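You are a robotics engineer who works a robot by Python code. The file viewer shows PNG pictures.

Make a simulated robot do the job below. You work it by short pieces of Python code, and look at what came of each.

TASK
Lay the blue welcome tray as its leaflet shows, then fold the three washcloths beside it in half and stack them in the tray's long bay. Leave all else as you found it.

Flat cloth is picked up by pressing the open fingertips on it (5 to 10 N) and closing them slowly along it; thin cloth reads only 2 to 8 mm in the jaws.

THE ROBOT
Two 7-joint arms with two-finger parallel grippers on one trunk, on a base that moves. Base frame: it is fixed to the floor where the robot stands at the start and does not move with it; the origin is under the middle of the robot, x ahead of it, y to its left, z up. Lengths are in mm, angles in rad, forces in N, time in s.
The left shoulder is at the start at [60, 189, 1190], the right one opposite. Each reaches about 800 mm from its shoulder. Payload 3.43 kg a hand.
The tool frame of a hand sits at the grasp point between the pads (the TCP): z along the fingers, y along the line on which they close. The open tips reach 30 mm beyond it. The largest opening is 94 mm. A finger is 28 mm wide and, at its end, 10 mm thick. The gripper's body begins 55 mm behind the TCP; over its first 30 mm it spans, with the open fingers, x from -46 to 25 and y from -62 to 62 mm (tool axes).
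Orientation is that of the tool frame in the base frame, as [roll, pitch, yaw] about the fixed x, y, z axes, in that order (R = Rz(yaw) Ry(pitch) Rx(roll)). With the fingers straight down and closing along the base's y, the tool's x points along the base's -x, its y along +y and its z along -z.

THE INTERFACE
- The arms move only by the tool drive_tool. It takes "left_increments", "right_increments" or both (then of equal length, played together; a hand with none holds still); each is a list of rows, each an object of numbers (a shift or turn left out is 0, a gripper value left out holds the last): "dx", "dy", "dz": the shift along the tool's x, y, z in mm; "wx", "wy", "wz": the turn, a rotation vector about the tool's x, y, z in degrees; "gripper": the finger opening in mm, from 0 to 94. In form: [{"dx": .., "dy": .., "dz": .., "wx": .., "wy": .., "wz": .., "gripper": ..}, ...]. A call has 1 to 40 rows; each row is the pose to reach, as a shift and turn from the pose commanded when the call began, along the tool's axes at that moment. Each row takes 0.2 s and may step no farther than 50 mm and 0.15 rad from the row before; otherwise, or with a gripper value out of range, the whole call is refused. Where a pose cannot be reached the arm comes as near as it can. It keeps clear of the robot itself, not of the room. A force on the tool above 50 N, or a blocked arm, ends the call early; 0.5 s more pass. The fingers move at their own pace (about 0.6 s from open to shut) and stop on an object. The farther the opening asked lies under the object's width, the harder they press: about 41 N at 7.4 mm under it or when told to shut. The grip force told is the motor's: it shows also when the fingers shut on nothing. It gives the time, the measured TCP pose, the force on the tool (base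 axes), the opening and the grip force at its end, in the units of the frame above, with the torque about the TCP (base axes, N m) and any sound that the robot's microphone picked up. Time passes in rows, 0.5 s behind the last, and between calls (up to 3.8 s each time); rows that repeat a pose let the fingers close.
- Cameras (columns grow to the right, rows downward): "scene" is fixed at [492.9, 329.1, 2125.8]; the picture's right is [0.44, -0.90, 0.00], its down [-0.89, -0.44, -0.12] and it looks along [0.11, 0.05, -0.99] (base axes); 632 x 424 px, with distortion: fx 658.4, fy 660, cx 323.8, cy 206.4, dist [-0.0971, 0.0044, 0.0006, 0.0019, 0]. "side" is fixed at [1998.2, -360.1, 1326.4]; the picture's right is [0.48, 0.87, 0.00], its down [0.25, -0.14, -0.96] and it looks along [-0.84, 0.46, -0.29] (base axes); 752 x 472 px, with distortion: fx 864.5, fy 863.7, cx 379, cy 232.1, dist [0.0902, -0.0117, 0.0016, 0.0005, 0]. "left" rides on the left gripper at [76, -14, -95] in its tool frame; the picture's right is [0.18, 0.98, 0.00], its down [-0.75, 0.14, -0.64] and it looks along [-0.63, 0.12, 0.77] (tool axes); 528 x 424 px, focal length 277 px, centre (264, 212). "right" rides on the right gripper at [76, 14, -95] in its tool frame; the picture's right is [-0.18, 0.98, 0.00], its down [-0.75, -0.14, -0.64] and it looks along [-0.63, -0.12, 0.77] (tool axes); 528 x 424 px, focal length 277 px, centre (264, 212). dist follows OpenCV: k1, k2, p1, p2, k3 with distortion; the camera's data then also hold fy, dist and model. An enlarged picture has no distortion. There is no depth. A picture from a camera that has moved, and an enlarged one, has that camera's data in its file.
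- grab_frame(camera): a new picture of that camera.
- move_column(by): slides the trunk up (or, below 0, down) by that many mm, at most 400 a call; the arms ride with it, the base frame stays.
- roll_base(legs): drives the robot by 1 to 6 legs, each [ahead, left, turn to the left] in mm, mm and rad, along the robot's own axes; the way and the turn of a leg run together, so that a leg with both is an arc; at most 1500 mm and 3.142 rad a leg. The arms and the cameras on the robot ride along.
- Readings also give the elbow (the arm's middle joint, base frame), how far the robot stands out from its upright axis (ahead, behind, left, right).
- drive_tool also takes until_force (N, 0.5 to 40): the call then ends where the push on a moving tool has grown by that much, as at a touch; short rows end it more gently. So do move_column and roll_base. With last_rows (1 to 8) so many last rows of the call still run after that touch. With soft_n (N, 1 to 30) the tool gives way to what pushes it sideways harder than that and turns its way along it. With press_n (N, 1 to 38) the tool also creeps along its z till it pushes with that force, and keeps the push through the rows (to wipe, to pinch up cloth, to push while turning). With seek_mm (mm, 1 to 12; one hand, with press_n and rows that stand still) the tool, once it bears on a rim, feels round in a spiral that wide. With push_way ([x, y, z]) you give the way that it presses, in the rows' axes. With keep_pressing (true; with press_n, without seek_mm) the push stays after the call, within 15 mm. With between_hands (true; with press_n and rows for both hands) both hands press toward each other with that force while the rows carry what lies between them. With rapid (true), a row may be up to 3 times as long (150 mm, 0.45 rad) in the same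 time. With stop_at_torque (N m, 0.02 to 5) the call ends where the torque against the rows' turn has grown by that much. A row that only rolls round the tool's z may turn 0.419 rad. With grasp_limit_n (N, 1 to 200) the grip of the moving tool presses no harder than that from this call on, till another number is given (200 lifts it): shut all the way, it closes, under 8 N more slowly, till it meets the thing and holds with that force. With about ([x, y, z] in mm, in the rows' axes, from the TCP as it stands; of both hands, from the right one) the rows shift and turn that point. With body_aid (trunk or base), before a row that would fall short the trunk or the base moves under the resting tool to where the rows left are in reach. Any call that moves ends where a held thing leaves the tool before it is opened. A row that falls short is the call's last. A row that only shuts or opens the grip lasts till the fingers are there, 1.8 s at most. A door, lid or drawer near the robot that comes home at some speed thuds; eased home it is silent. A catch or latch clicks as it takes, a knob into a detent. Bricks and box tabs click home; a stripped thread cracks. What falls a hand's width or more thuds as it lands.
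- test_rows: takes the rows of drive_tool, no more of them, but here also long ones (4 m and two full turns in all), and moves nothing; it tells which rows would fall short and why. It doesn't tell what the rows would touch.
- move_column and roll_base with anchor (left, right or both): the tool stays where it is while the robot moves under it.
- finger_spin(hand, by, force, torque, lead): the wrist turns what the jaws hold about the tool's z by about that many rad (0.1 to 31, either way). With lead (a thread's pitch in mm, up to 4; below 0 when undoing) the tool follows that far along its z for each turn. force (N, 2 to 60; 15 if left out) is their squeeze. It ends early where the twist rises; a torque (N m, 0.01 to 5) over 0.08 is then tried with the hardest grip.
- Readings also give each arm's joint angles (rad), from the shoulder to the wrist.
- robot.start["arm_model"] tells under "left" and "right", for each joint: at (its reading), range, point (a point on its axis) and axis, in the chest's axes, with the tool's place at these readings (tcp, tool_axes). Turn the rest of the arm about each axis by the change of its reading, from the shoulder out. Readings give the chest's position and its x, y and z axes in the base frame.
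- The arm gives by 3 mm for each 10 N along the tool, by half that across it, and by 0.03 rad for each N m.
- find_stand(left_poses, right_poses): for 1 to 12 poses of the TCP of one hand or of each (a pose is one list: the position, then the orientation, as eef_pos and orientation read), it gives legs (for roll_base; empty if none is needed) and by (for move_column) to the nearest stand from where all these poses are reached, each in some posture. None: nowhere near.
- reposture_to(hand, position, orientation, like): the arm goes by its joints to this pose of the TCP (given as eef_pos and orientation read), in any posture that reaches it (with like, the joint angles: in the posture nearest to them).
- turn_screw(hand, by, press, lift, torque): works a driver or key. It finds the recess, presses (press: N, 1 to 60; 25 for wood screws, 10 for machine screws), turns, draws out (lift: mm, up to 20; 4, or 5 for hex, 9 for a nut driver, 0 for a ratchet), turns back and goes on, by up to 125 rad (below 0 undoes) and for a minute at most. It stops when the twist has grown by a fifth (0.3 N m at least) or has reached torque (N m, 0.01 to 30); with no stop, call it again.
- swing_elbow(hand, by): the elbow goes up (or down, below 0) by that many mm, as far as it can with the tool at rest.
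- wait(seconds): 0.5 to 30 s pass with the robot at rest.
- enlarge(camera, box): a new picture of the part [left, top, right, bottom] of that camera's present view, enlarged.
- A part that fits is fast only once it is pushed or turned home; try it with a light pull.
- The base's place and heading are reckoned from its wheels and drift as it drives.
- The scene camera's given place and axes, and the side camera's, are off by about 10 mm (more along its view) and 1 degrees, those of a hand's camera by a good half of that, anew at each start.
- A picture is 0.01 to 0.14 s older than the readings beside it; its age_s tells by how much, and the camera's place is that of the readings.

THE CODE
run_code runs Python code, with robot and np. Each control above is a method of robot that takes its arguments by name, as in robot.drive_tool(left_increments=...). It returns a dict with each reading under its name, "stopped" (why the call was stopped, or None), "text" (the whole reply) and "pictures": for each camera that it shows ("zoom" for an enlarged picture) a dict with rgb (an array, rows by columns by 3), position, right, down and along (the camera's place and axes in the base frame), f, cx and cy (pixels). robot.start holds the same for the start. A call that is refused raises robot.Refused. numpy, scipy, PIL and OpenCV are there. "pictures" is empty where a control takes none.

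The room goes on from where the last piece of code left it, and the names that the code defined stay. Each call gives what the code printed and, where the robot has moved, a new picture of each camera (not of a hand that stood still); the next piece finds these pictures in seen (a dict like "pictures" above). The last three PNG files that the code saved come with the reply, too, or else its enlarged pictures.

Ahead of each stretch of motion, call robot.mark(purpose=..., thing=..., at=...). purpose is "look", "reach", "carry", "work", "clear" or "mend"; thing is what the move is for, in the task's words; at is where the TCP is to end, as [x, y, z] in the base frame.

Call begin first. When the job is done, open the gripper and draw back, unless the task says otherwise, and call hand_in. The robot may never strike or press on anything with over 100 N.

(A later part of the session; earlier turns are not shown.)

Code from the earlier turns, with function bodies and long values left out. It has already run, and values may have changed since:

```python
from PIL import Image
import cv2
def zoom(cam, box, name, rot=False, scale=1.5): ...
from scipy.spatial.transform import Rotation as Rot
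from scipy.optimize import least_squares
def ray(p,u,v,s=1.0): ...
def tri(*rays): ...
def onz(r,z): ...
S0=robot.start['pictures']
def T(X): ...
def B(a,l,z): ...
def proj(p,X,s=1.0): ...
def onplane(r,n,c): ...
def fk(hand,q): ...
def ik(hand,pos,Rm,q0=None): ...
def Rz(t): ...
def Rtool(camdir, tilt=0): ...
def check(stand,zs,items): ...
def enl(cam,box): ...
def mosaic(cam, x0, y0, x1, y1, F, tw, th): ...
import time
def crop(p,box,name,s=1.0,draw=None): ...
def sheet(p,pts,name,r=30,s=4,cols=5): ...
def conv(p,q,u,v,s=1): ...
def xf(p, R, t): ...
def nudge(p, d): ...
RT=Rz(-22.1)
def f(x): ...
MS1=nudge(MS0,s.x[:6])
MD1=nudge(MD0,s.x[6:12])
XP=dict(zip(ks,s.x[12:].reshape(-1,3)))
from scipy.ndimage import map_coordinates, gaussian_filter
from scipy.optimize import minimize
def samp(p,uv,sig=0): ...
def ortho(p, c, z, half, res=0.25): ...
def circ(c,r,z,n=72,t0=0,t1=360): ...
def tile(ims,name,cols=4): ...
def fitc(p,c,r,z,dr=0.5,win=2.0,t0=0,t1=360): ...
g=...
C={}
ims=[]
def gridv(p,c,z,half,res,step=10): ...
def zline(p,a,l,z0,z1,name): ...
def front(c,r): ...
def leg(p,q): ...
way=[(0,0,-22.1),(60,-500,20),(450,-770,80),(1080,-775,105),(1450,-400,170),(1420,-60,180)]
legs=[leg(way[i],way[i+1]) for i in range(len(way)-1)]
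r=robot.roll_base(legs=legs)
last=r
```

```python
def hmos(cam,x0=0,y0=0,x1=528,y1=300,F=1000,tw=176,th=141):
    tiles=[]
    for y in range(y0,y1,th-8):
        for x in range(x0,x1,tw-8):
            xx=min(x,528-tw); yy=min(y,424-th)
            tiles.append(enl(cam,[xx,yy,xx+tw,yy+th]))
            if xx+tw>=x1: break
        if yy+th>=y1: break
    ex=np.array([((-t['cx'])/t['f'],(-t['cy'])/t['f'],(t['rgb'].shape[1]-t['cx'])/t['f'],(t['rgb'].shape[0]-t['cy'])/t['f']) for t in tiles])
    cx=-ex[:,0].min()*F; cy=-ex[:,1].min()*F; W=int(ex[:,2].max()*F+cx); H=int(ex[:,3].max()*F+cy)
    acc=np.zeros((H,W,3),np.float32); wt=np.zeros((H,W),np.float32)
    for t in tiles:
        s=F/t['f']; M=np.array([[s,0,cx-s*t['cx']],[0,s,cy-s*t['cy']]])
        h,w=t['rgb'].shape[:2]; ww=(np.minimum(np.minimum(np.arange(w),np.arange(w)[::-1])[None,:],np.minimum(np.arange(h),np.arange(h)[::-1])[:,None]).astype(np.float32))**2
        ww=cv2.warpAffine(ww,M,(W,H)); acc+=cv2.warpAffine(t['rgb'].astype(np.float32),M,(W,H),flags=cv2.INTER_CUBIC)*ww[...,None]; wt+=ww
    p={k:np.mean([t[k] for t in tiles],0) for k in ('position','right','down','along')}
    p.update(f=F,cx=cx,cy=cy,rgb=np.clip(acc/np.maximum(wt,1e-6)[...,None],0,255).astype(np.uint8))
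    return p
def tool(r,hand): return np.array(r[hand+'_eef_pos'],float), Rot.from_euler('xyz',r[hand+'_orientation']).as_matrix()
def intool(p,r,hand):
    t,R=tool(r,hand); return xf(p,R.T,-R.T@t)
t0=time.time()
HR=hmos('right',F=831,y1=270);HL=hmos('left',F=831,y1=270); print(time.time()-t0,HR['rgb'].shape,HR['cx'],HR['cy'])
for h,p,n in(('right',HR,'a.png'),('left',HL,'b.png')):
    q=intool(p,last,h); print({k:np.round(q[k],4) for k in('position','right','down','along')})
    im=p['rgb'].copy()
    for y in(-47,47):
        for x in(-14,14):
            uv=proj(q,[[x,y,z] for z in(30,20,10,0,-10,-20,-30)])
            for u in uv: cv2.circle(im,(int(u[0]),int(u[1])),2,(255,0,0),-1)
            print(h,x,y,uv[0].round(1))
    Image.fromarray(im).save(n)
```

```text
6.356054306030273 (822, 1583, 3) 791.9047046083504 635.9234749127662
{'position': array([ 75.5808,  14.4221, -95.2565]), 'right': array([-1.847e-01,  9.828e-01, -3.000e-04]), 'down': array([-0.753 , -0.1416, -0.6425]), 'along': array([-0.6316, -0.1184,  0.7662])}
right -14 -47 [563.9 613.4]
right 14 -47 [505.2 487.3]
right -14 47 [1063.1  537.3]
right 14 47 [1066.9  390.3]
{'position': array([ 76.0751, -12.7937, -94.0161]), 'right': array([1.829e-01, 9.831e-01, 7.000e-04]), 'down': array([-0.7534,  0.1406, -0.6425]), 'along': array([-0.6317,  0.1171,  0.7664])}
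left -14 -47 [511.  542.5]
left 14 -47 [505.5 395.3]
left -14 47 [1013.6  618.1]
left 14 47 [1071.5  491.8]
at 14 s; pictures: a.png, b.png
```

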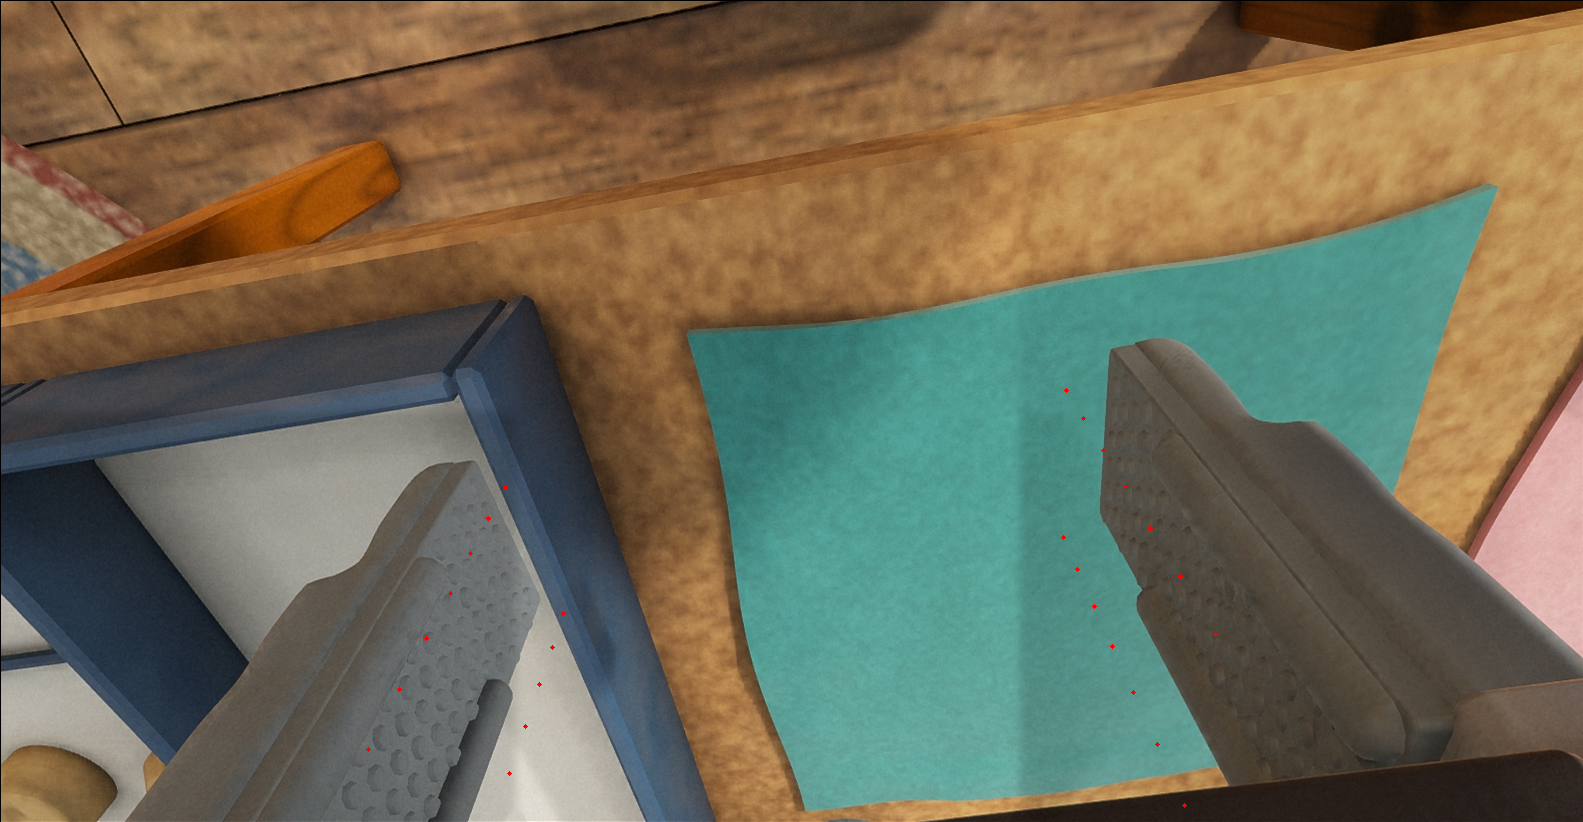

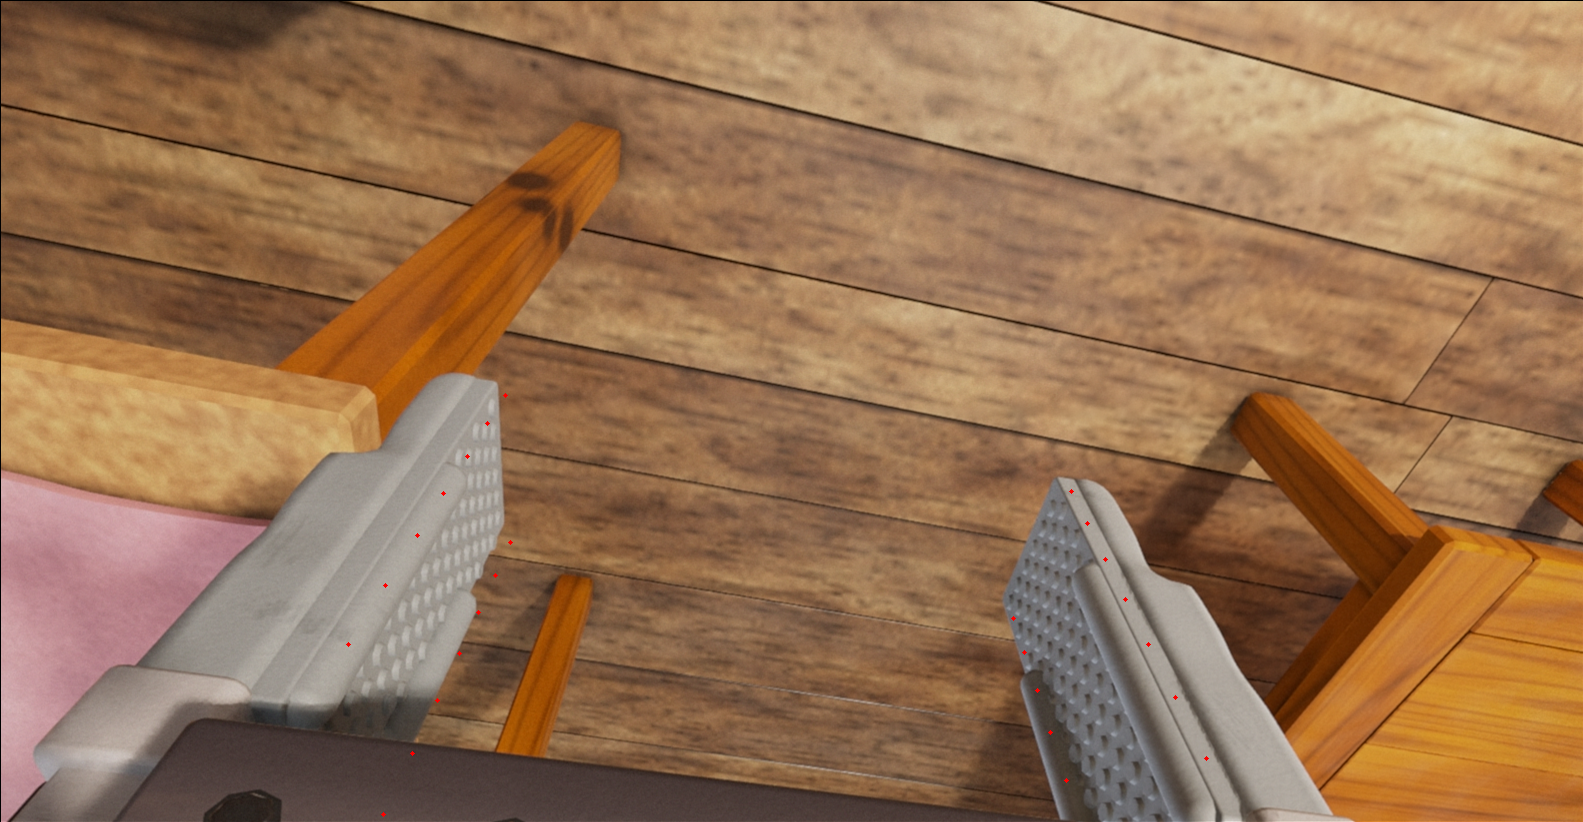

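```python
HRf=hmos('right',F=1400,y1=424,tw=106,th=85);HLf=hmos('left',F=1400,y1=424,tw=106,th=85); print(HRf['rgb'].shape,HRf['cx'],HRf['cy'],HLf['cx'],HLf['cy'])
pr={'-x-y':conv(HR,HRf,540,600),'+x-y':conv(HR,HRf,472,461),'-x+y':conv(HR,HRf,1100,514),'+x+y':conv(HR,HRf,1111,349)}
pl={'-x-y':conv(HL,HLf,503,527),'+x-y':conv(HL,HLf,496,381),'-x+y':conv(HL,HLf,1003,602),'+x+y':conv(HL,HLf,1059,478)}
sheet(HRf,pr,'a.png',r=40,s=4,cols=4); sheet(HLf,pl,'b.png',r=40,s=4,cols=4)
a=np.array(Image.open('a.png'));b=np.array(Image.open('b.png'));Image.fromarray(np.vstack([a,b])).save('a.png')
sr={i:conv(seen['right'],HRf,*uv) for i,uv in enumerate([(23,347),(117,338),(383,312),(510,299)])}
sl={i:conv(seen['left'],HLf,*uv) for i,uv in enumerate([(80,272),(168,282),(360,302),(431,309)])}
sheet(HRf,sr,'c.png',r=110,s=2,cols=4); sheet(HLf,sl,'b.png',r=110,s=2,cols=4)
a=np.array(Image.open('c.png'));b=np.array(Image.open('b.png'));Image.fromarray(np.vstack([a,b])).save('b.png')
Image.fromarray(np.vstack([cv2.resize(HRf['rgb'],None,fx=.4,fy=.4,interpolation=cv2.INTER_AREA)[150:,:1060],cv2.resize(HLf['rgb'],None,fx=.4,fy=.4,interpolation=cv2.INTER_AREA)[150:,:1060]])).save('c.png')
```

```text
(2142, 2668, 3) 1334.0579710144928 1071.304347826087 1334.0579710144928 1071.304347826087
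at 14 s; pictures: a.png, b.png, c.png
```

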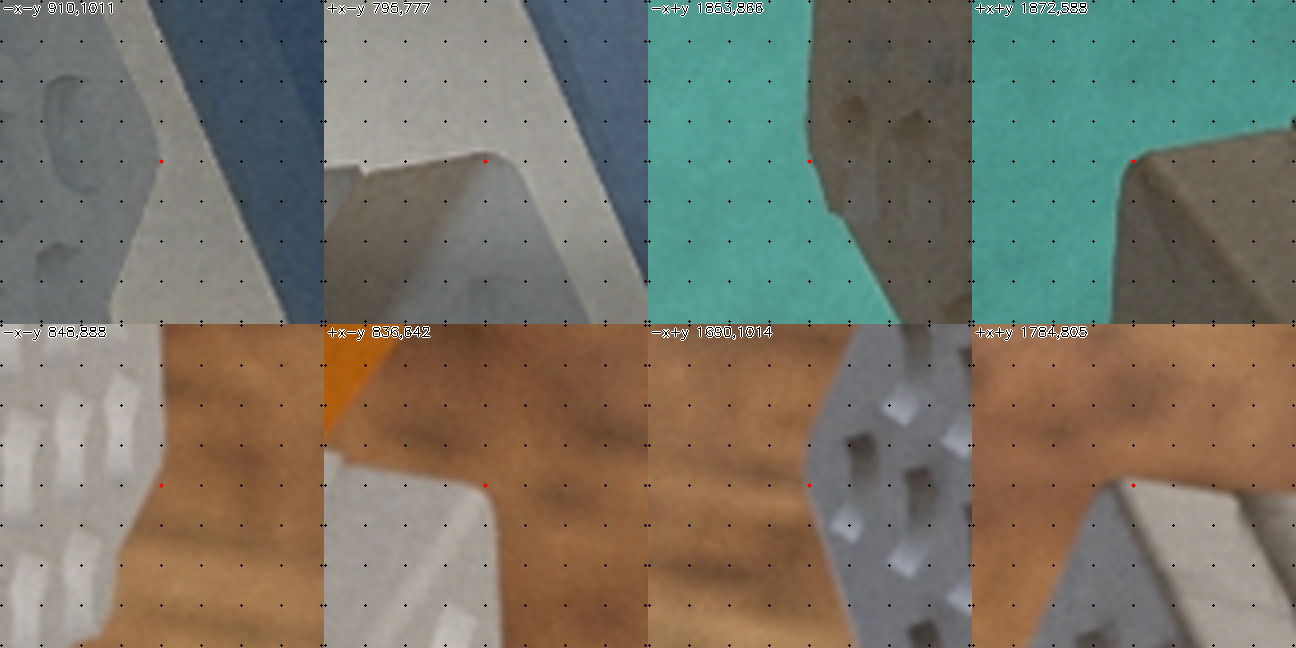

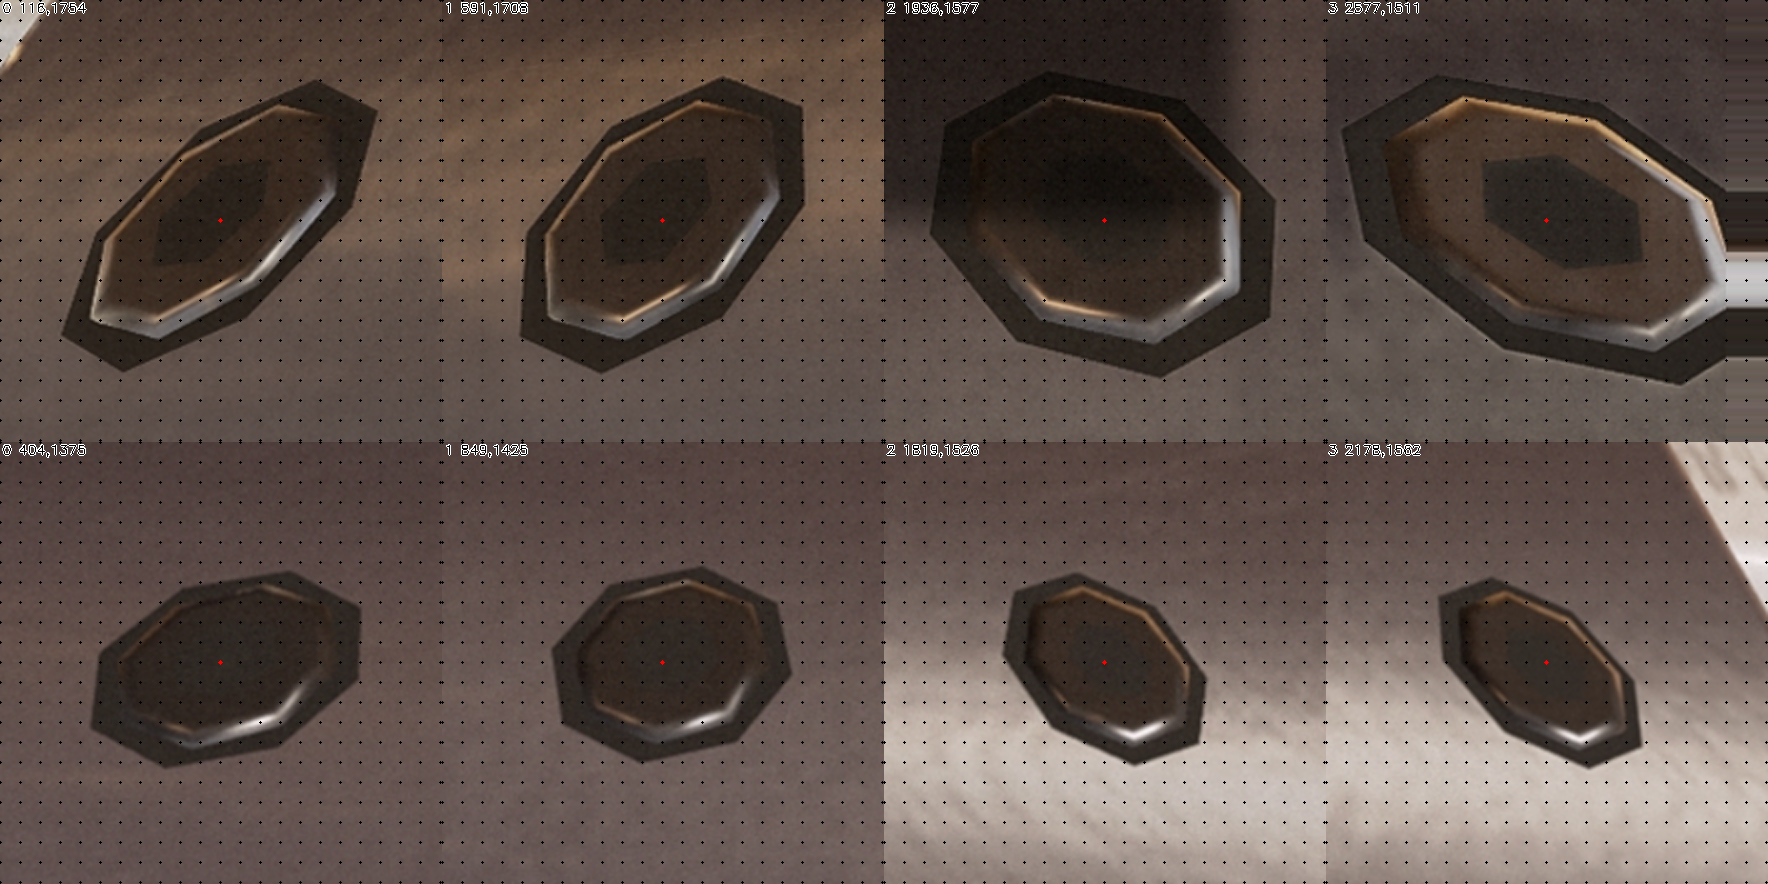

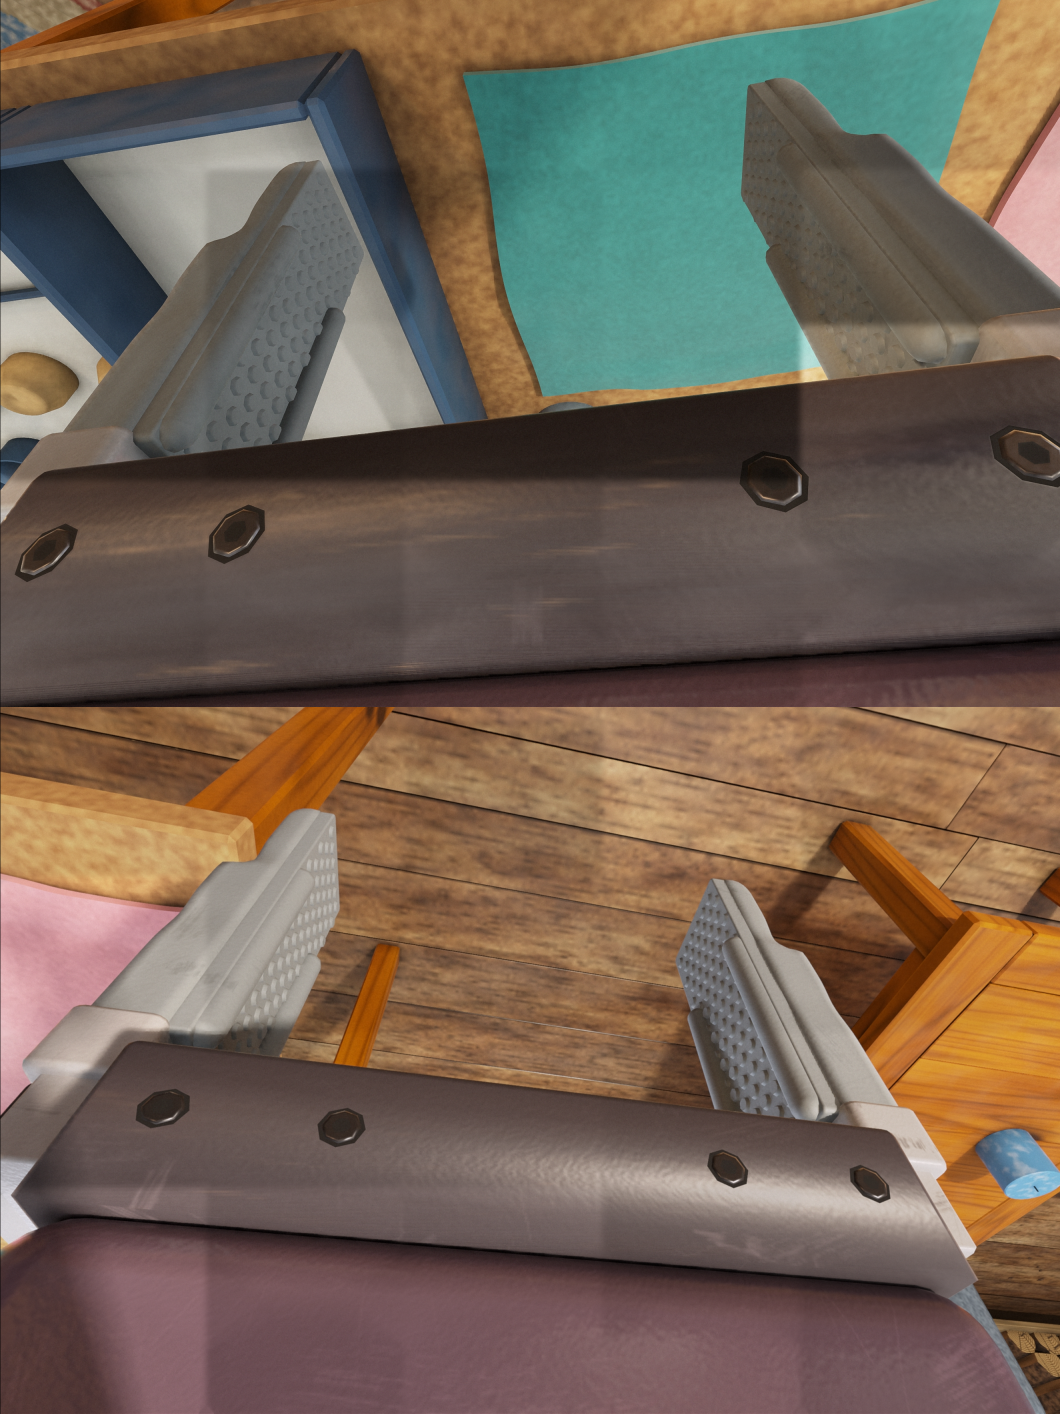

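```python
offR={'-x-y':(.3,-1.5),'+x-y':(4.5,-3.5),'-x+y':(-1.2,-3),'+x+y':(-2.5,-1)}; offL={'-x-y':(1.7,-6),'+x-y':(2,0),'-x+y':(-2,-3),'+x+y':(-6,-2.5)}
oR=np.array([np.round(pr[k])+offR[k] for k in offR]+[np.round(sr[i])+o for i,o in enumerate([(0,3),(0,2.5),(-.5,2),(6.7,5)])])
oL=np.array([np.round(pl[k])+offL[k] for k in offL]+[np.round(sl[i])+o for i,o in enumerate([(4,4),(5,1.5),(1,3.5),(-3,5.5)])])
def nomcam(h):
    s=1 if h=='right' else -1
    al=np.array([-0.6317,-s*0.1178,0.7663]); ri=np.array([-s*0.1838,0.983,0]); al/=np.linalg.norm(al); ri-=al*(ri@al); ri/=np.linalg.norm(ri)
    return dict(position=np.array([76,s*14.,-95]),right=ri,along=al,down=np.cross(al,ri))
def withK(c,p): q=dict(p); q.update(c); return q
def geo(x):
    w,xs,zs,y1,y2=x
    return np.array([[-w,-47,30],[w,-47,30],[-w,47,30],[w,47,30],[xs,-y2,zs],[xs,-y1,zs],[xs,y1,zs],[xs,y2,zs]])
def f(x):
    G=geo(x[12:]); a=withK(nudge(nomcam('right'),x[:6]),HRf); b=withK(nudge(nomcam('left'),x[6:12]),HLf)
    return np.r_[(proj(a,G)-oR).ravel()/1.5,(proj(b,G)-oL).ravel()/1.5,x[:3]/8,x[3:6]/.01,x[6:9]/8,x[9:12]/.01,(x[12]-14)/.7]
s=least_squares(f,np.r_[np.zeros(12),14,20,-60,20,40],x_scale=np.r_[[1,1,1,.001,.001,.001]*2,np.ones(5)])
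print(s.cost,s.x.round(4),s.fun[:32].round(1)); print(np.sqrt(np.diag(np.linalg.inv(s.jac.T@s.jac))).round(4))
HE={'right':nudge(nomcam('right'),s.x[:6]),'left':nudge(nomcam('left'),s.x[6:12])}
print(HE)
W=dict(R=Rz(-22.1),t=np.zeros(3))      # base frame -> table frame
def toolT(r,h):
    t,R=tool(r,h); return W['R']@t+W['t'],W['R']@R
def camT(p,r,h):
    t,R=toolT(r,h); return withK(xf(HE[h],R,t),p)
c=camT(HR,last,'right')
tile([gridv(c,(950,100),756.5,(160,220),.5,20),gridv(MS1,(950,100),756.5,(160,220),.5,20)],'a.png',2)
```

```text
4.6842245860629035 [-1.18901e+01 -3.29880e+00  1.06391e+01 -5.10000e-03  2.60000e-03
 -3.70000e-03 -4.44000e-01  3.47440e+00 -2.53530e+00  4.00000e-04
 -2.20000e-03  2.70000e-03  1.35503e+01  2.36352e+01 -6.23232e+01
  2.14211e+01  3.90391e+01] [ 0.2 -0.2 -0.2  0.1  0.2  0.8  0.1 -0.7 -0.1  0.   0.1  0.   0.1  0.1
 -0.2 -0.1 -0.2  0.3  0.2  0.5 -0.2 -1.2 -0.1  0.2 -0.1 -0.4  0.2 -0.1
  0.1  0.3 -0.   0.3]
[0.6773 0.1742 0.3859 0.0009 0.0058 0.0012 0.7516 0.2    0.4506 0.001
 0.0058 0.0014 0.0703 0.6882 0.311  0.2022 0.3585]
{'right': {'position': array([ 64.10987871,  10.70120271, -84.36088846]), 'right': array([-0.17992138,  0.98366937, -0.00478224]), 'along': array([-0.63006215, -0.1115075 ,  0.76849708]), 'down': array([-0.75541379, -0.14128216, -0.63983542])}, 'left': {'position': array([ 75.55603672, -10.52560414, -97.53530075]), 'right': array([0.18097938, 0.98348632, 0.00106084]), 'along': array([-0.63368311,  0.11578419,  0.7648789 ]), 'down': array([-0.75212511,  0.13909955, -0.64417322])}}
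at 14 s; pictures: a.png
```

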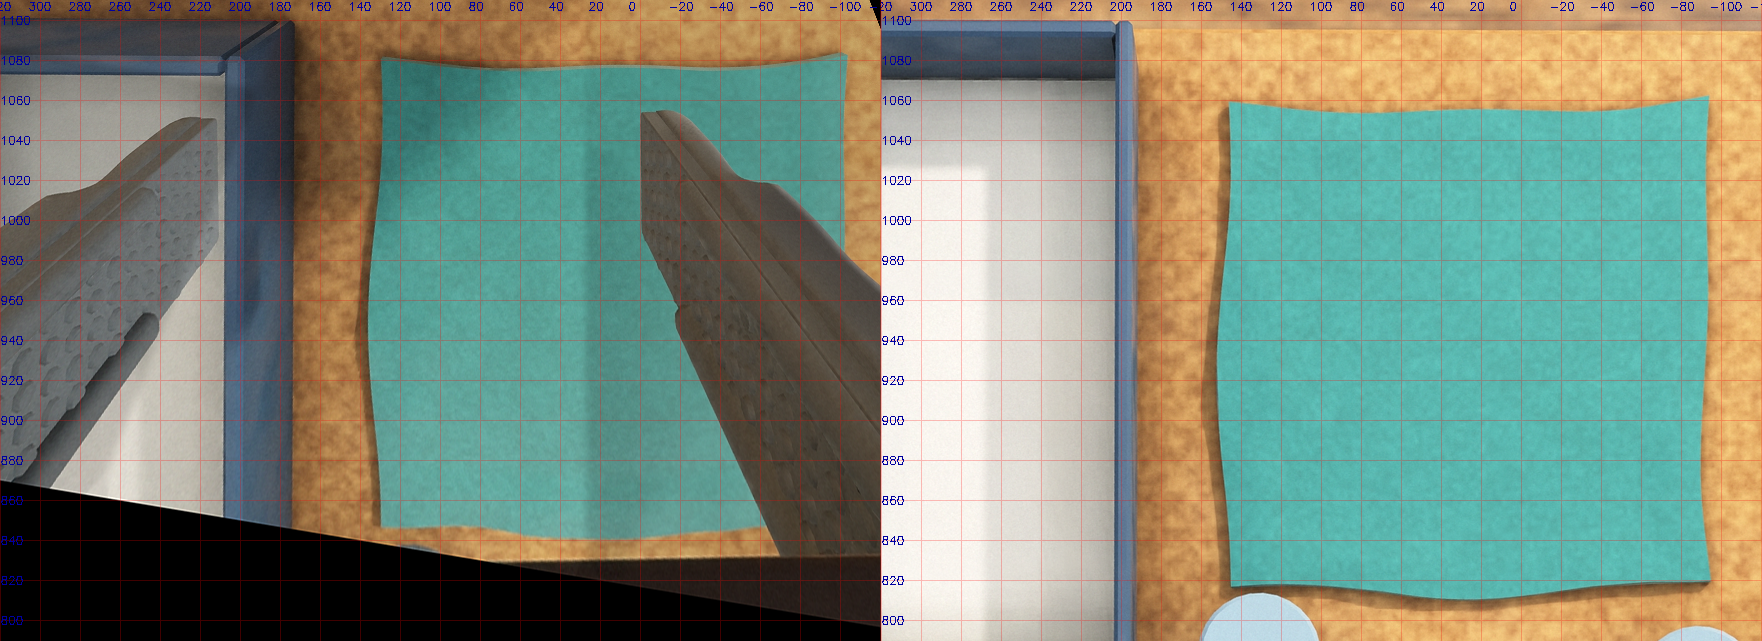

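```python
ZT=756.5; RES=0.5; RC=(750,115); RH=(370,540)
def corkmask(im):
    h=cv2.cvtColor(cv2.GaussianBlur(im,(0,0),1.5),cv2.COLOR_RGB2HSV).astype(int)
    return ((h[...,0]>=9)&(h[...,0]<=24)&(h[...,1]>70)&(h[...,2]>50)).astype(np.uint8)
def bp(im,m):
    g=np.log(im.astype(np.float32).mean(2)+10); m=m.astype(np.float32)
    G=lambda s: cv2.GaussianBlur(g*m,(0,0),s)/np.maximum(cv2.GaussianBlur(m,(0,0),s),1e-3)
    return (G(1.6)-G(8))*m
REF=ortho(MS1,RC,ZT,RH,RES); REFm=corkmask(REF)
def pix(a,l): return ((RC[1]+RH[1]-l)/RES,(RC[0]+RH[0]-a)/RES)
tm=np.zeros_like(REFm); x0,y0=pix(1091,625); x1,y1=pix(400,-398); tm[int(y0):int(y1),int(x0):int(x1)]=1
for k,rr in(('holder',36),('lid',34),('orange',30)):
    u,v=pix(*(onz(ray(MS1,*proj(MS1,[C[k][0],C[k][1],780])[0]),ZT)[:2])); cv2.circle(tm,(int(u),int(v)),int(rr/RES),0,-1)
x0,y0=pix(1110,630); x1,y1=pix(765,188); tm[max(0,int(y0)):int(y1),int(x0):int(x1)]=0
REFm=cv2.erode(REFm*tm,np.ones((5,5),np.uint8)); REFb=bp(REF,REFm)
def texmatch(c,search=10,ph=20,thr=0.6):
    im=ortho(c,RC,ZT,RH,RES); m=corkmask(im)
    aa=RC[0]+np.arange(RH[0],-RH[0]-1e-6,-RES*8); ll=RC[1]+np.arange(RH[1],-RH[1]-1e-6,-RES*8); Lg,Ag=np.meshgrid(ll,aa)
    dep=(np.stack([Ag,Lg,np.full(Ag.shape,ZT)],-1)-c['position'])@c['along']
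    m=cv2.erode(m*cv2.resize((dep>30).astype(np.uint8),m.shape[::-1],interpolation=cv2.INTER_NEAREST),np.ones((5,5),np.uint8)); b=bp(im,m); S=int(search/RES); X=[];U=[]
    fr=cv2.blur(REFm.astype(np.float32),(2*ph+1,2*ph+1)); fm=cv2.blur(m.astype(np.float32),(2*ph+1,2*ph+1))
    for y in range(ph,b.shape[0]-ph,ph):
        for x in range(ph,b.shape[1]-ph,ph):
            if fm[y,x]<.9: continue
            ya,xa=max(0,y-ph-S),max(0,x-ph-S)
            if fr[ya:y+ph+S+1,xa:x+ph+S+1].max()<.8: continue
            cc=cv2.matchTemplate(REFb[ya:y+ph+S+1,xa:x+ph+S+1],b[y-ph:y+ph+1,x-ph:x+ph+1],cv2.TM_CCOEFF_NORMED)
            j,i=np.unravel_index(cc.argmax(),cc.shape)
            if cc[j,i]<thr or min(i,j)==0 or i==cc.shape[1]-1 or j==cc.shape[0]-1: continue
            di=.5*(cc[j,i-1]-cc[j,i+1])/(cc[j,i-1]-2*cc[j,i]+cc[j,i+1]); dj=.5*(cc[j-1,i]-cc[j+1,i])/(cc[j-1,i]-2*cc[j,i]+cc[j+1,i])
            X.append([RC[0]+RH[0]-(ya+j+dj+ph)*RES,RC[1]+RH[1]-(xa+i+di+ph)*RES,ZT]); U.append([RC[0]+RH[0]-y*RES,RC[1]+RH[1]-x*RES,ZT])
    if not X: return np.zeros((0,3)),np.zeros((0,2)),np.zeros((0,3))
    return np.array(X),proj(c,np.array(U)),np.array(U)
def pnp(c,X,uv,sr=.02,st=30,fs=1.5):
    f=lambda x: np.r_[(proj(nudge(c,x),X)-uv).ravel()*831/c['f'],x[:3]/st,x[3:]/sr]
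    s=least_squares(f,np.zeros(6),loss='cauchy',f_scale=fs,x_scale=[1,1,1,.003,.003,.003]); e=np.linalg.norm(s.fun[:-6].reshape(-1,2),axis=1)
    return nudge(c,s.x),e
def toolfromcam(c,h):
    Rc=np.stack([c['right'],c['down'],c['along']],1); e=HE[h]; Re=np.stack([e['right'],e['down'],e['along']],1)
    R=Rc@Re.T; return c['position']-R@e['position'],R
c=camT(HR,last,'right')
c,e=pnp(c,np.array([XP['t_fl'],XP['t_fr'],XP['t_nl']]),np.array([[687,333],[1498,187],[805,811]]),sr=.005,fs=50)
for it in range(3):
    X,uv,U=texmatch(c,search=6 if it==0 else 3); c,e=pnp(c,X,uv); print(len(X),(e<3).sum(),np.median(e))
t,R=toolfromcam(c,'right'); t0_,R0=toolT(last,'right')
print(t.round(1),t0_.round(1),(t-t0_).round(1),np.degrees(Rot.from_matrix(R@R0.T).as_rotvec()).round(2))
print(proj(c,np.array([XP['t_fl'],XP['t_fr'],XP['t_nl']])))
```

```text
137 135 0.33562847691511316
135 134 0.32963958124695364
135 134 0.33525522100232086
[1081.4  108.   941.6] [1100.9   91.8  930.7] [-19.5  16.1  10.9] [-0.2   0.44  0.27]
[[ 686.62028367  333.62641501]
 [1497.89279473  184.99654634]
 [ 805.86508615  810.47635914]]
at 14 s; pictures: none, as the robot has not moved
```

```python
def setW(r,h,c,yaw=True):
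    t,R=toolfromcam(c,h); t0_,R0=toolT(r,h); dy=Rot.from_matrix(R@R0.T).as_rotvec()[2] if yaw else 0
    W['R']=Rz(np.degrees(dy))@W['R']; W['t']=t-W['R']@tool(r,h)[0]
setW(last,'right',c); print(W)
def baseT(r):
    x,y,th=r['robot x, y, heading']; p=W['R']@np.array([x,y,0])+W['t']; return p[0],p[1],(np.degrees(th+np.arctan2(W['R'][1,0],W['R'][0,0])))%360
def toB(P): return (W['R'].T@(np.array(P,float)-W['t']))
print(baseT(last))
for uv in [(401,186),(381,142),(345,146),(1243,28),(1243,3)]: print(uv,onz(ray(c,*uv),8).round(0))
cl=camT(HL,last,'left')
for uv in [(577,123),(619,131),(620,160)]: print(uv,onz(ray(cl,*uv),8).round(0))
sc1=xf(S0['scene'],RT,np.zeros(3)); 
for k in('position','right','down','along'): sc1[k]=MS1[k]
for uv in [(458,30),(325,35)]: print(uv,[onz(ray(sc1,*uv),z).round(0) for z in (250,450,700)])
```

```text
{'R': array([[ 0.92831185,  0.3718025 ,  0.        ],
       [-0.3718025 ,  0.92831185,  0.        ],
       [ 0.        ,  0.        ,  1.        ]]), 't': array([-19.06894792,  10.85563657,  10.90537722])}
(np.float64(1392.2519579368911), np.float64(-33.130278067305284), np.float64(180.95355565343039))
(401, 186) [1017.  552.    8.]
(381, 142) [1060.  554.    8.]
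(345, 146) [1062.  593.    8.]
(1243, 28) [1012. -335.    8.]
(1243, 3) [1033. -332.    8.]
(577, 123) [1056. -321.    8.]
(619, 131) [1058. -365.    8.]
(620, 160) [1031. -368.    8.]
(458, 30) [array([1376., -227.,  250.]), array([1290., -190.,  450.]), array([1184., -143.,  700.])]
(325, 35) [array([1331.,  169.,  250.]), array([1250.,  164.,  450.]), array([1150.,  158.,  700.])]
at 14 s; pictures: none, as the robot has not moved
```

```python
from scipy.spatial.transform import Slerp
OFF={'left':np.zeros(3),'right':np.zeros(3)}     # true tool place minus told one, table frame
def now(h):
    t,R=toolT(last,h); return t+OFF[h],R
def dense(p0,pts,rad=60):
    P=[np.array(p0,float)]+[np.array(p,float) for p in pts]; out=[P[0]]; mark=[0]
    rads=rad if not np.isscalar(rad) else [rad]*len(pts)
    for i in range(1,len(P)):
        if i<len(P)-1:
            d0=np.linalg.norm(P[i]-P[i-1]);d1=np.linalg.norm(P[i+1]-P[i]); r0=min(rads[i-1],d0*(.98 if i==1 else .5));r1=min(rads[i-1],d1*(.98 if i==len(P)-2 else .5))
            a=P[i]+(P[i-1]-P[i])*r0/max(d0,1e-6); b=P[i]+(P[i+1]-P[i])*r1/max(d1,1e-6)
            out+=list(np.linspace(out[-1],a,21)[1:]); u=np.linspace(0,1,21)[1:,None]
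            out+=list((1-u)**2*a+2*u*(1-u)*P[i]+u**2*b)
        else: out+=list(np.linspace(out[-1],P[i],21)[1:])
    return np.array(out)
def ease(n):
    v=np.ones(n); k=min(2,n//2)
    for i in range(k): v[i]=v[-1-i]=(i+1)/(k+1)
    return np.cumsum(v)/v.sum()
def plan(h,pts,R=None,grip=None,rad=60,step=45,rspan=(0,1),gspan=(0,.6),n=None,start=None,rstep=.135):
    p0,R0=start if start is not None else now(h); D=dense(p0,pts,rad); s=np.r_[0,np.cumsum(np.linalg.norm(np.diff(D,axis=0),axis=1))]; Ltot=s[-1]
    R=R0 if R is None else R; rv=Rot.from_matrix(R@R0.T).as_rotvec(); ang=np.linalg.norm(rv)
    uu=np.linspace(0,1,201); fr=np.clip((uu-rspan[0])/(rspan[1]-rspan[0]),0,1)
    cost=np.r_[0,np.cumsum(np.maximum(np.diff(uu)*Ltot/step,np.diff(fr)*ang/rstep))]+uu*1e-6
    nn=1
    while (np.diff(np.r_[0,ease(nn)]).max()*cost[-1])>1.0: nn+=1
    nn=max(nn,n or 0); u=np.interp(ease(nn)*cost[-1],cost,uu); g0=last[h+'_finger_gap']; out=[]
    for x in u:
        p=np.array([np.interp(x*Ltot,s,D[:,k]) for k in range(3)]); Rr=Rot.from_rotvec(rv*np.interp(x,uu,fr)).as_matrix()@R0
        g=None if grip is None or x<gspan[0] else grip
        out.append((p,Rr,g))
    return out
def rows(h,poses):
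    p0,R0=now(h); out=[]
    for p,R,g in poses:
        d=R0.T@(p-p0); w=np.degrees(Rot.from_matrix(R0.T@R).as_rotvec())
        r=dict(dx=d[0],dy=d[1],dz=d[2],wx=w[0],wy=w[1],wz=w[2])
        if g is not None: r['gripper']=g
        out.append({k:round(float(v),3) for k,v in r.items()})
    return out
def both(**kw):   # kw: hand=dict(args of plan); same number of rows
    n=max(len(plan(h,**a)) for h,a in kw.items()); return {h:plan(h,**dict(a,n=n)) for h,a in kw.items()}
def show(hs=('left','right')):
    for h in hs:
        p,R=now(h); print(h,'T',p.round(1),'cam az %.1f'%np.degrees(np.arctan2(R[1,0],R[0,0])),'z',R[:,2].round(3),'gap',last[h+'_finger_gap'],'grip',last[h+'_finger_force'],'F',last[h+'_ft_force'],'q',np.round(last[h+'_joint angles'],2))
def run(pl,test=False,**kw):
    global last
    n=max(len(v) for v in pl.values()); args={h+'_increments':rows(h,v+[v[-1]]*(n-len(v))) for h,v in pl.items()}
    if test: print(n,'rows:',robot.test_rows(**args)['text']); return
    r=robot.drive_tool(**args,**kw); last=r
    extra=[l for l in r['text'].split('\n') if not l.startswith(('left_','right_','trunk','robot x','stands','chest','time'))]
    print('t',r['time'],'rows',n,'stopped:',r['stopped'],extra); show(pl.keys()); return r
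def mark(purpose,thing,P): robot.mark(purpose=purpose,thing=thing,at=toB(P).round(0).tolist())
def roll(*stands,**kw):
    global last
    w=[baseT(last)]+list(stands); r=robot.roll_base(legs=[leg(w[i],w[i+1]) for i in range(len(w)-1)],**kw); last=r
    print(r['stopped'],np.round(baseT(r),1),[l for l in r['text'].split('\n') if not l.startswith(('left_','right_','trunk','stands','chest','time'))]); show()
mark('reach','pink bottle',(714.7,390.2,835))
roll((1240,260,180))
pl=both(right=dict(pts=[(714.7,390.2,912)],R=Rtool(0),grip=62),left=dict(pts=[(715,40,912)],R=Rtool(0),grip=62))
run(pl,test=True)
```

```text
None [1246.7  268.3  180.3] ['robot x, y, heading: [1079.3, 709.6, -2.756]']
left T [1008.9 -231.9  920.4] cam az 0.2 z [ 0.007  0.011 -1.   ] gap 94.0 grip 0.1 F [0.2, 0.1, -0.1] q [ 1.05  0.61  0.47  1.78 -0.    0.3  -1.05]
right T [931.9 413.7 940.8] cam az 0.3 z [ 0.012  0.004 -1.   ] gap 94.0 grip 0.1 F [-0.3, 0.0, 0.2] q [-0.16  0.36  0.58  2.14 -0.01  0.08  0.16]
11 rows: every row is in reach
at 16 s; pictures: scene, right, left, side
```

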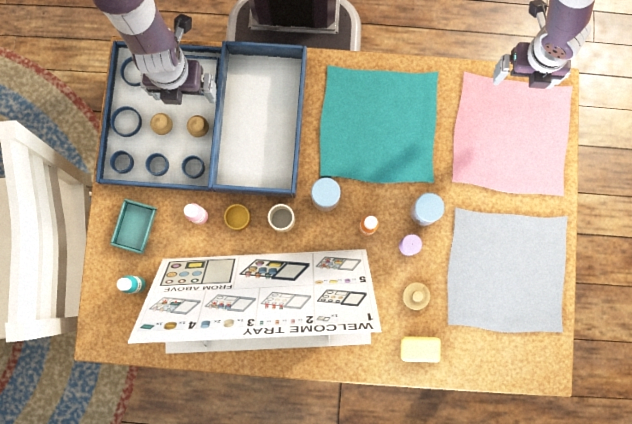

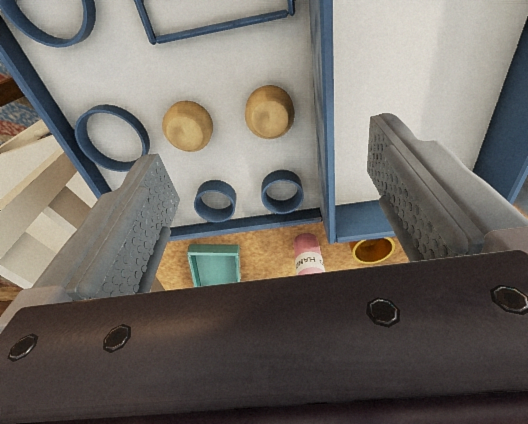

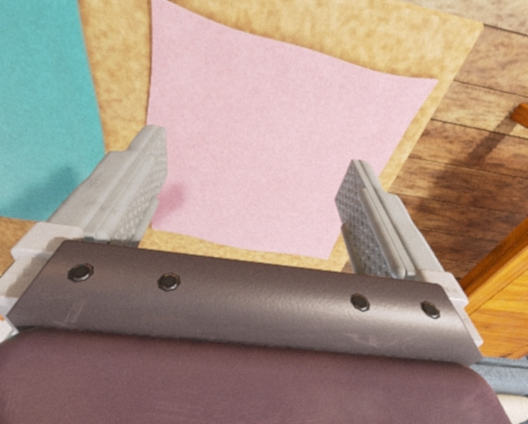

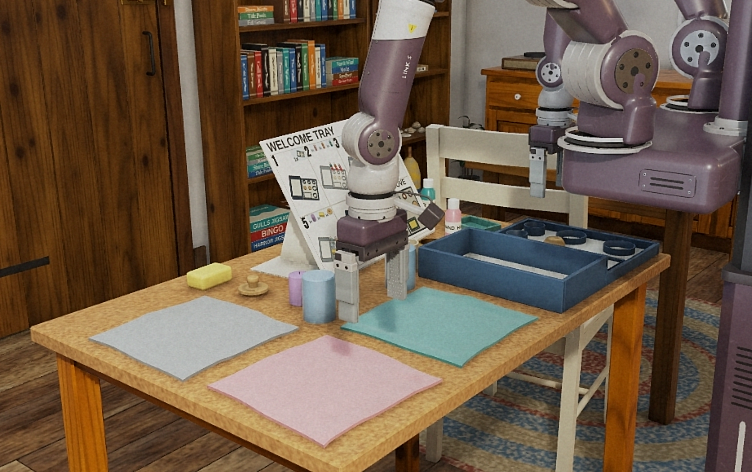

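```python
ZF=763.5
RINGS={'ringP':(23,785,18.7),'ringO':(23,785,18.7),'ringT':(23,785,18.7),'ringJ':(32,779,28),'ringH':(32,778.7,28)}
def model_edges(cam):
    P=[];N=[];tag=[]     # N points from the blue side to the white side
    for k,(ro,zt_,rb) in RINGS.items():
        c=C[k][:2]
        for r,z,sg,face,nm in((ro,zt_,1,-1,'to'),(ro,ZF,1,1,'bo'),(ro-2,zt_,-1,1,'ti'),(rb,ZF,-1,-1,'bi')):
            Q=circ(c,r,z,48); n=np.c_[(Q[:,:2]-c)/r,np.zeros(len(Q))]; v=cam-Q; v[:,2]=0; v/=np.linalg.norm(v,axis=1)[:,None]+1e-9
            ok=(n*v).sum(1)*face>.3; P+=list(Q[ok]);N+=list(sg*n[ok]);tag+=[k+nm]*ok.sum()
    for nm,p,q,n in LINES:
        Q=np.linspace(p,q,int(np.linalg.norm(np.subtract(p,q))/6)); n=np.array(n,float)
        if (cam-Q[0])@n>3: P+=list(Q);N+=[n]*len(Q);tag+=[nm]*len(Q)
    return np.array(P),np.array(N),np.array(tag)
LINES=[('far',(1068.7,375,ZF),(1069.2,595,ZF),(-1,0,0)),('near',(776.5,375,ZF),(777,595,ZF),(1,0,0)),('left',(785,603.6,ZF),(1060,603.2,ZF),(0,-1,0)),('div',(785,367.5,ZF),(1060,367,ZF),(0,1,0)),
('bfar',(1068.5,205,ZF),(1068.7,352,ZF),(-1,0,0)),('bnear',(776.2,205,ZF),(776.5,352,ZF),(1,0,0)),('bl',(785,359.3,ZF),(1060,358.8,ZF),(0,-1,0)),('br',(785,199.3,ZF),(1060,199,ZF),(0,1,0)),
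('f1',(977,390,ZF),(977,485,ZF),(1,0,0)),('f2',(1052.5,390,ZF),(1052.5,485,ZF),(-1,0,0)),('f3',(982,384,ZF),(1047,384,ZF),(0,1,0)),('f4',(982,490,ZF),(1047,490,ZF),(0,-1,0)),('f5',(971.8,385,ZF),(971.8,490,ZF),(-1,0,0))]
def edgematch(c,srch=6.0,skip=()):
    P,N,tag=model_edges(c['position']); ok=((P-c['position'])@c['along']>40)&np.array([not t.startswith(tuple(skip)) for t in tag] if skip else [True]*len(tag)); P,N,tag=P[ok],N[ok],tag[ok]
    u=proj(c,P); tg=proj(c,P+np.cross(N,[0,0,1])*.5)-u; n=np.c_[-tg[:,1],tg[:,0]]; n/=np.linalg.norm(n,axis=1)[:,None]; n*=np.sign(((proj(c,P+N*.5)-u)*n).sum(1))[:,None]
    H,Wd=c['rgb'].shape[:2]; ok=(u[:,0]>15)&(u[:,0]<Wd-15)&(u[:,1]>15)&(u[:,1]<H-15); P,u,n,tag=P[ok],u[ok],n[ok],tag[ok]
    d=np.arange(-srch-4,srch+4.01,.5); prof=samp(c,u[:,None]+d[None,:,None]*n[:,None],1.0)
    red=prof[...,0]; g=np.zeros_like(red); g[:,2:-2]=red[:,4:]-red[:,:-4]; g[:,:8]=0; g[:,-8:]=0; j=g.argmax(1); i=np.arange(len(j)); j=np.clip(j,8,len(d)-9)
    wh=prof[i,j+7]; bl=prof[i,j-7]
    good=(wh[:,0]-bl[:,0]>30)&(bl[:,2]>bl[:,0]*1.12)&(wh.max(1)-wh.min(1)<.22*wh.max(1))&(j>8)&(j<len(d)-9)
    dj=.5*(g[i,j-1]-g[i,j+1])/np.minimum(g[i,j-1]-2*g[i,j]+g[i,j+1],-1e-6); off=d[j]+.5*np.clip(dj,-1,1)
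    return P[good],(u+off[:,None]*n)[good],n[good],tag[good],off[good]
P,u,n,tag,off=edgematch(MS1,5)
print({t:(int((tag==t).sum()),round(float(np.median(off[tag==t])*.375),2)) for t in dict.fromkeys(tag)})
def locate(h,img=None,big=False,save=None,tex=True,skip=(),apply=True,c0=None):
    p=img if img is not None else hmos(h,F=831,y1=270)
    t0,R0=now(h); c=withK(xf(HE[h],R0,t0),p) if c0 is None else c0; cs=withK(xf(HE[h],R0,t0),p)
    x=np.zeros(6)
    for it,(se,st) in enumerate(([(40,12),(20,6)] if big else [])+[(16,6),(8,3),(4,2)]):
        P,u,n,tag,off=edgematch(c,se,skip); X,uv,U=texmatch(c,search=st) if tex else (np.zeros((0,3)),np.zeros((0,2)),0)
        def f(x):
            k=nudge(cs,x); return np.r_[((proj(k,P)-u)*n).sum(1) if len(P) else [],(proj(k,X)-uv).ravel() if len(X) else [],x[:3]/15,x[3:]/.006]
        s=least_squares(f,x,loss='cauchy',f_scale=max(1.0,se/6),x_scale=[1,1,1,.003,.003,.003]); x=s.x; c=nudge(cs,x)
    e=np.abs(s.fun[:len(P)]); et=np.abs(s.fun[len(P):-6]); t,R=toolfromcam(c,h); sd=np.sqrt(np.diag(np.linalg.inv(s.jac.T@s.jac)))
    print(h,'edges %d (%.2f) tex %d (%.2f)'%(len(P),np.median(e) if len(e) else -1,len(X),np.median(et) if len(et) else -1),'true',t.round(1),'corr',(t-t0).round(1),'rot',np.degrees(Rot.from_matrix(R@R0.T).as_rotvec()).round(2),'sd',sd[:3].round(1))
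    if apply: OFF[h]=OFF[h]+t-t0; print('  OFF',OFF[h].round(1))
    CAM[h]=c; TRUE[h]=(t,R)
    if save:
        im=c['rgb'].copy()
        for q in (proj(c,P) if len(P) else []): cv2.circle(im,(int(round(q[0])),int(round(q[1]))),1,(255,0,0),-1)
        for q in (proj(c,X) if len(X) else []): cv2.circle(im,(int(round(q[0])),int(round(q[1]))),2,(0,0,255),-1)
        Image.fromarray(im).save(save)
    return c
CAM={};TRUE={}
locate('right',big=True,save='a.png'); locate('left',big=True,save='b.png')
```

```text
{np.str_('ringPto'): (20, -0.08), np.str_('ringPbo'): (12, -0.6), np.str_('ringPti'): (18, 1.05), np.str_('ringPbi'): (20, -0.73), np.str_('ringOto'): (20, -0.06), np.str_('ringObo'): (10, -0.51), np.str_('ringOti'): (17, 1.12), np.str_('ringObi'): (20, -0.67), np.str_('ringTto'): (20, -0.03), np.str_('ringTti'): (17, 1.28), np.str_('ringTbi'): (20, -0.63), np.str_('ringJto'): (16, -0.07), np.str_('ringJbo'): (18, -0.59), np.str_('ringJti'): (18, 1.02), np.str_('ringJbi'): (20, -0.42), np.str_('ringHto'): (21, -0.05), np.str_('ringHbo'): (19, -0.52), np.str_('ringHti'): (19, 0.92), np.str_('ringHbi'): (21, -0.38), np.str_('far'): (13, 0.45), np.str_('left'): (25, 0.34), np.str_('bfar'): (17, 0.8), np.str_('bl'): (26, -1.3), np.str_('f2'): (15, -1.22), np.str_('f4'): (10, -0.85), np.str_('f5'): (15, -0.8)}
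right edges 273 (1.06) tex 68 (0.36) true [930.7 410.8 942.7] corr [-1.2 -2.9  1.9] rot [-0.38  0.31  0.07] sd [0.2 0.4 0.1]
  OFF [-1.2 -2.9  1.9]
left edges 0 (-1.00) tex 94 (0.28) true [1012.8 -238.2  919.4] corr [ 3.9 -6.3 -1. ] rot [-0.46  0.24  0.18] sd [0.2 0.3 0.1]
  OFF [ 3.9 -6.3 -1. ]
at 16 s; pictures: a.png, b.png
```

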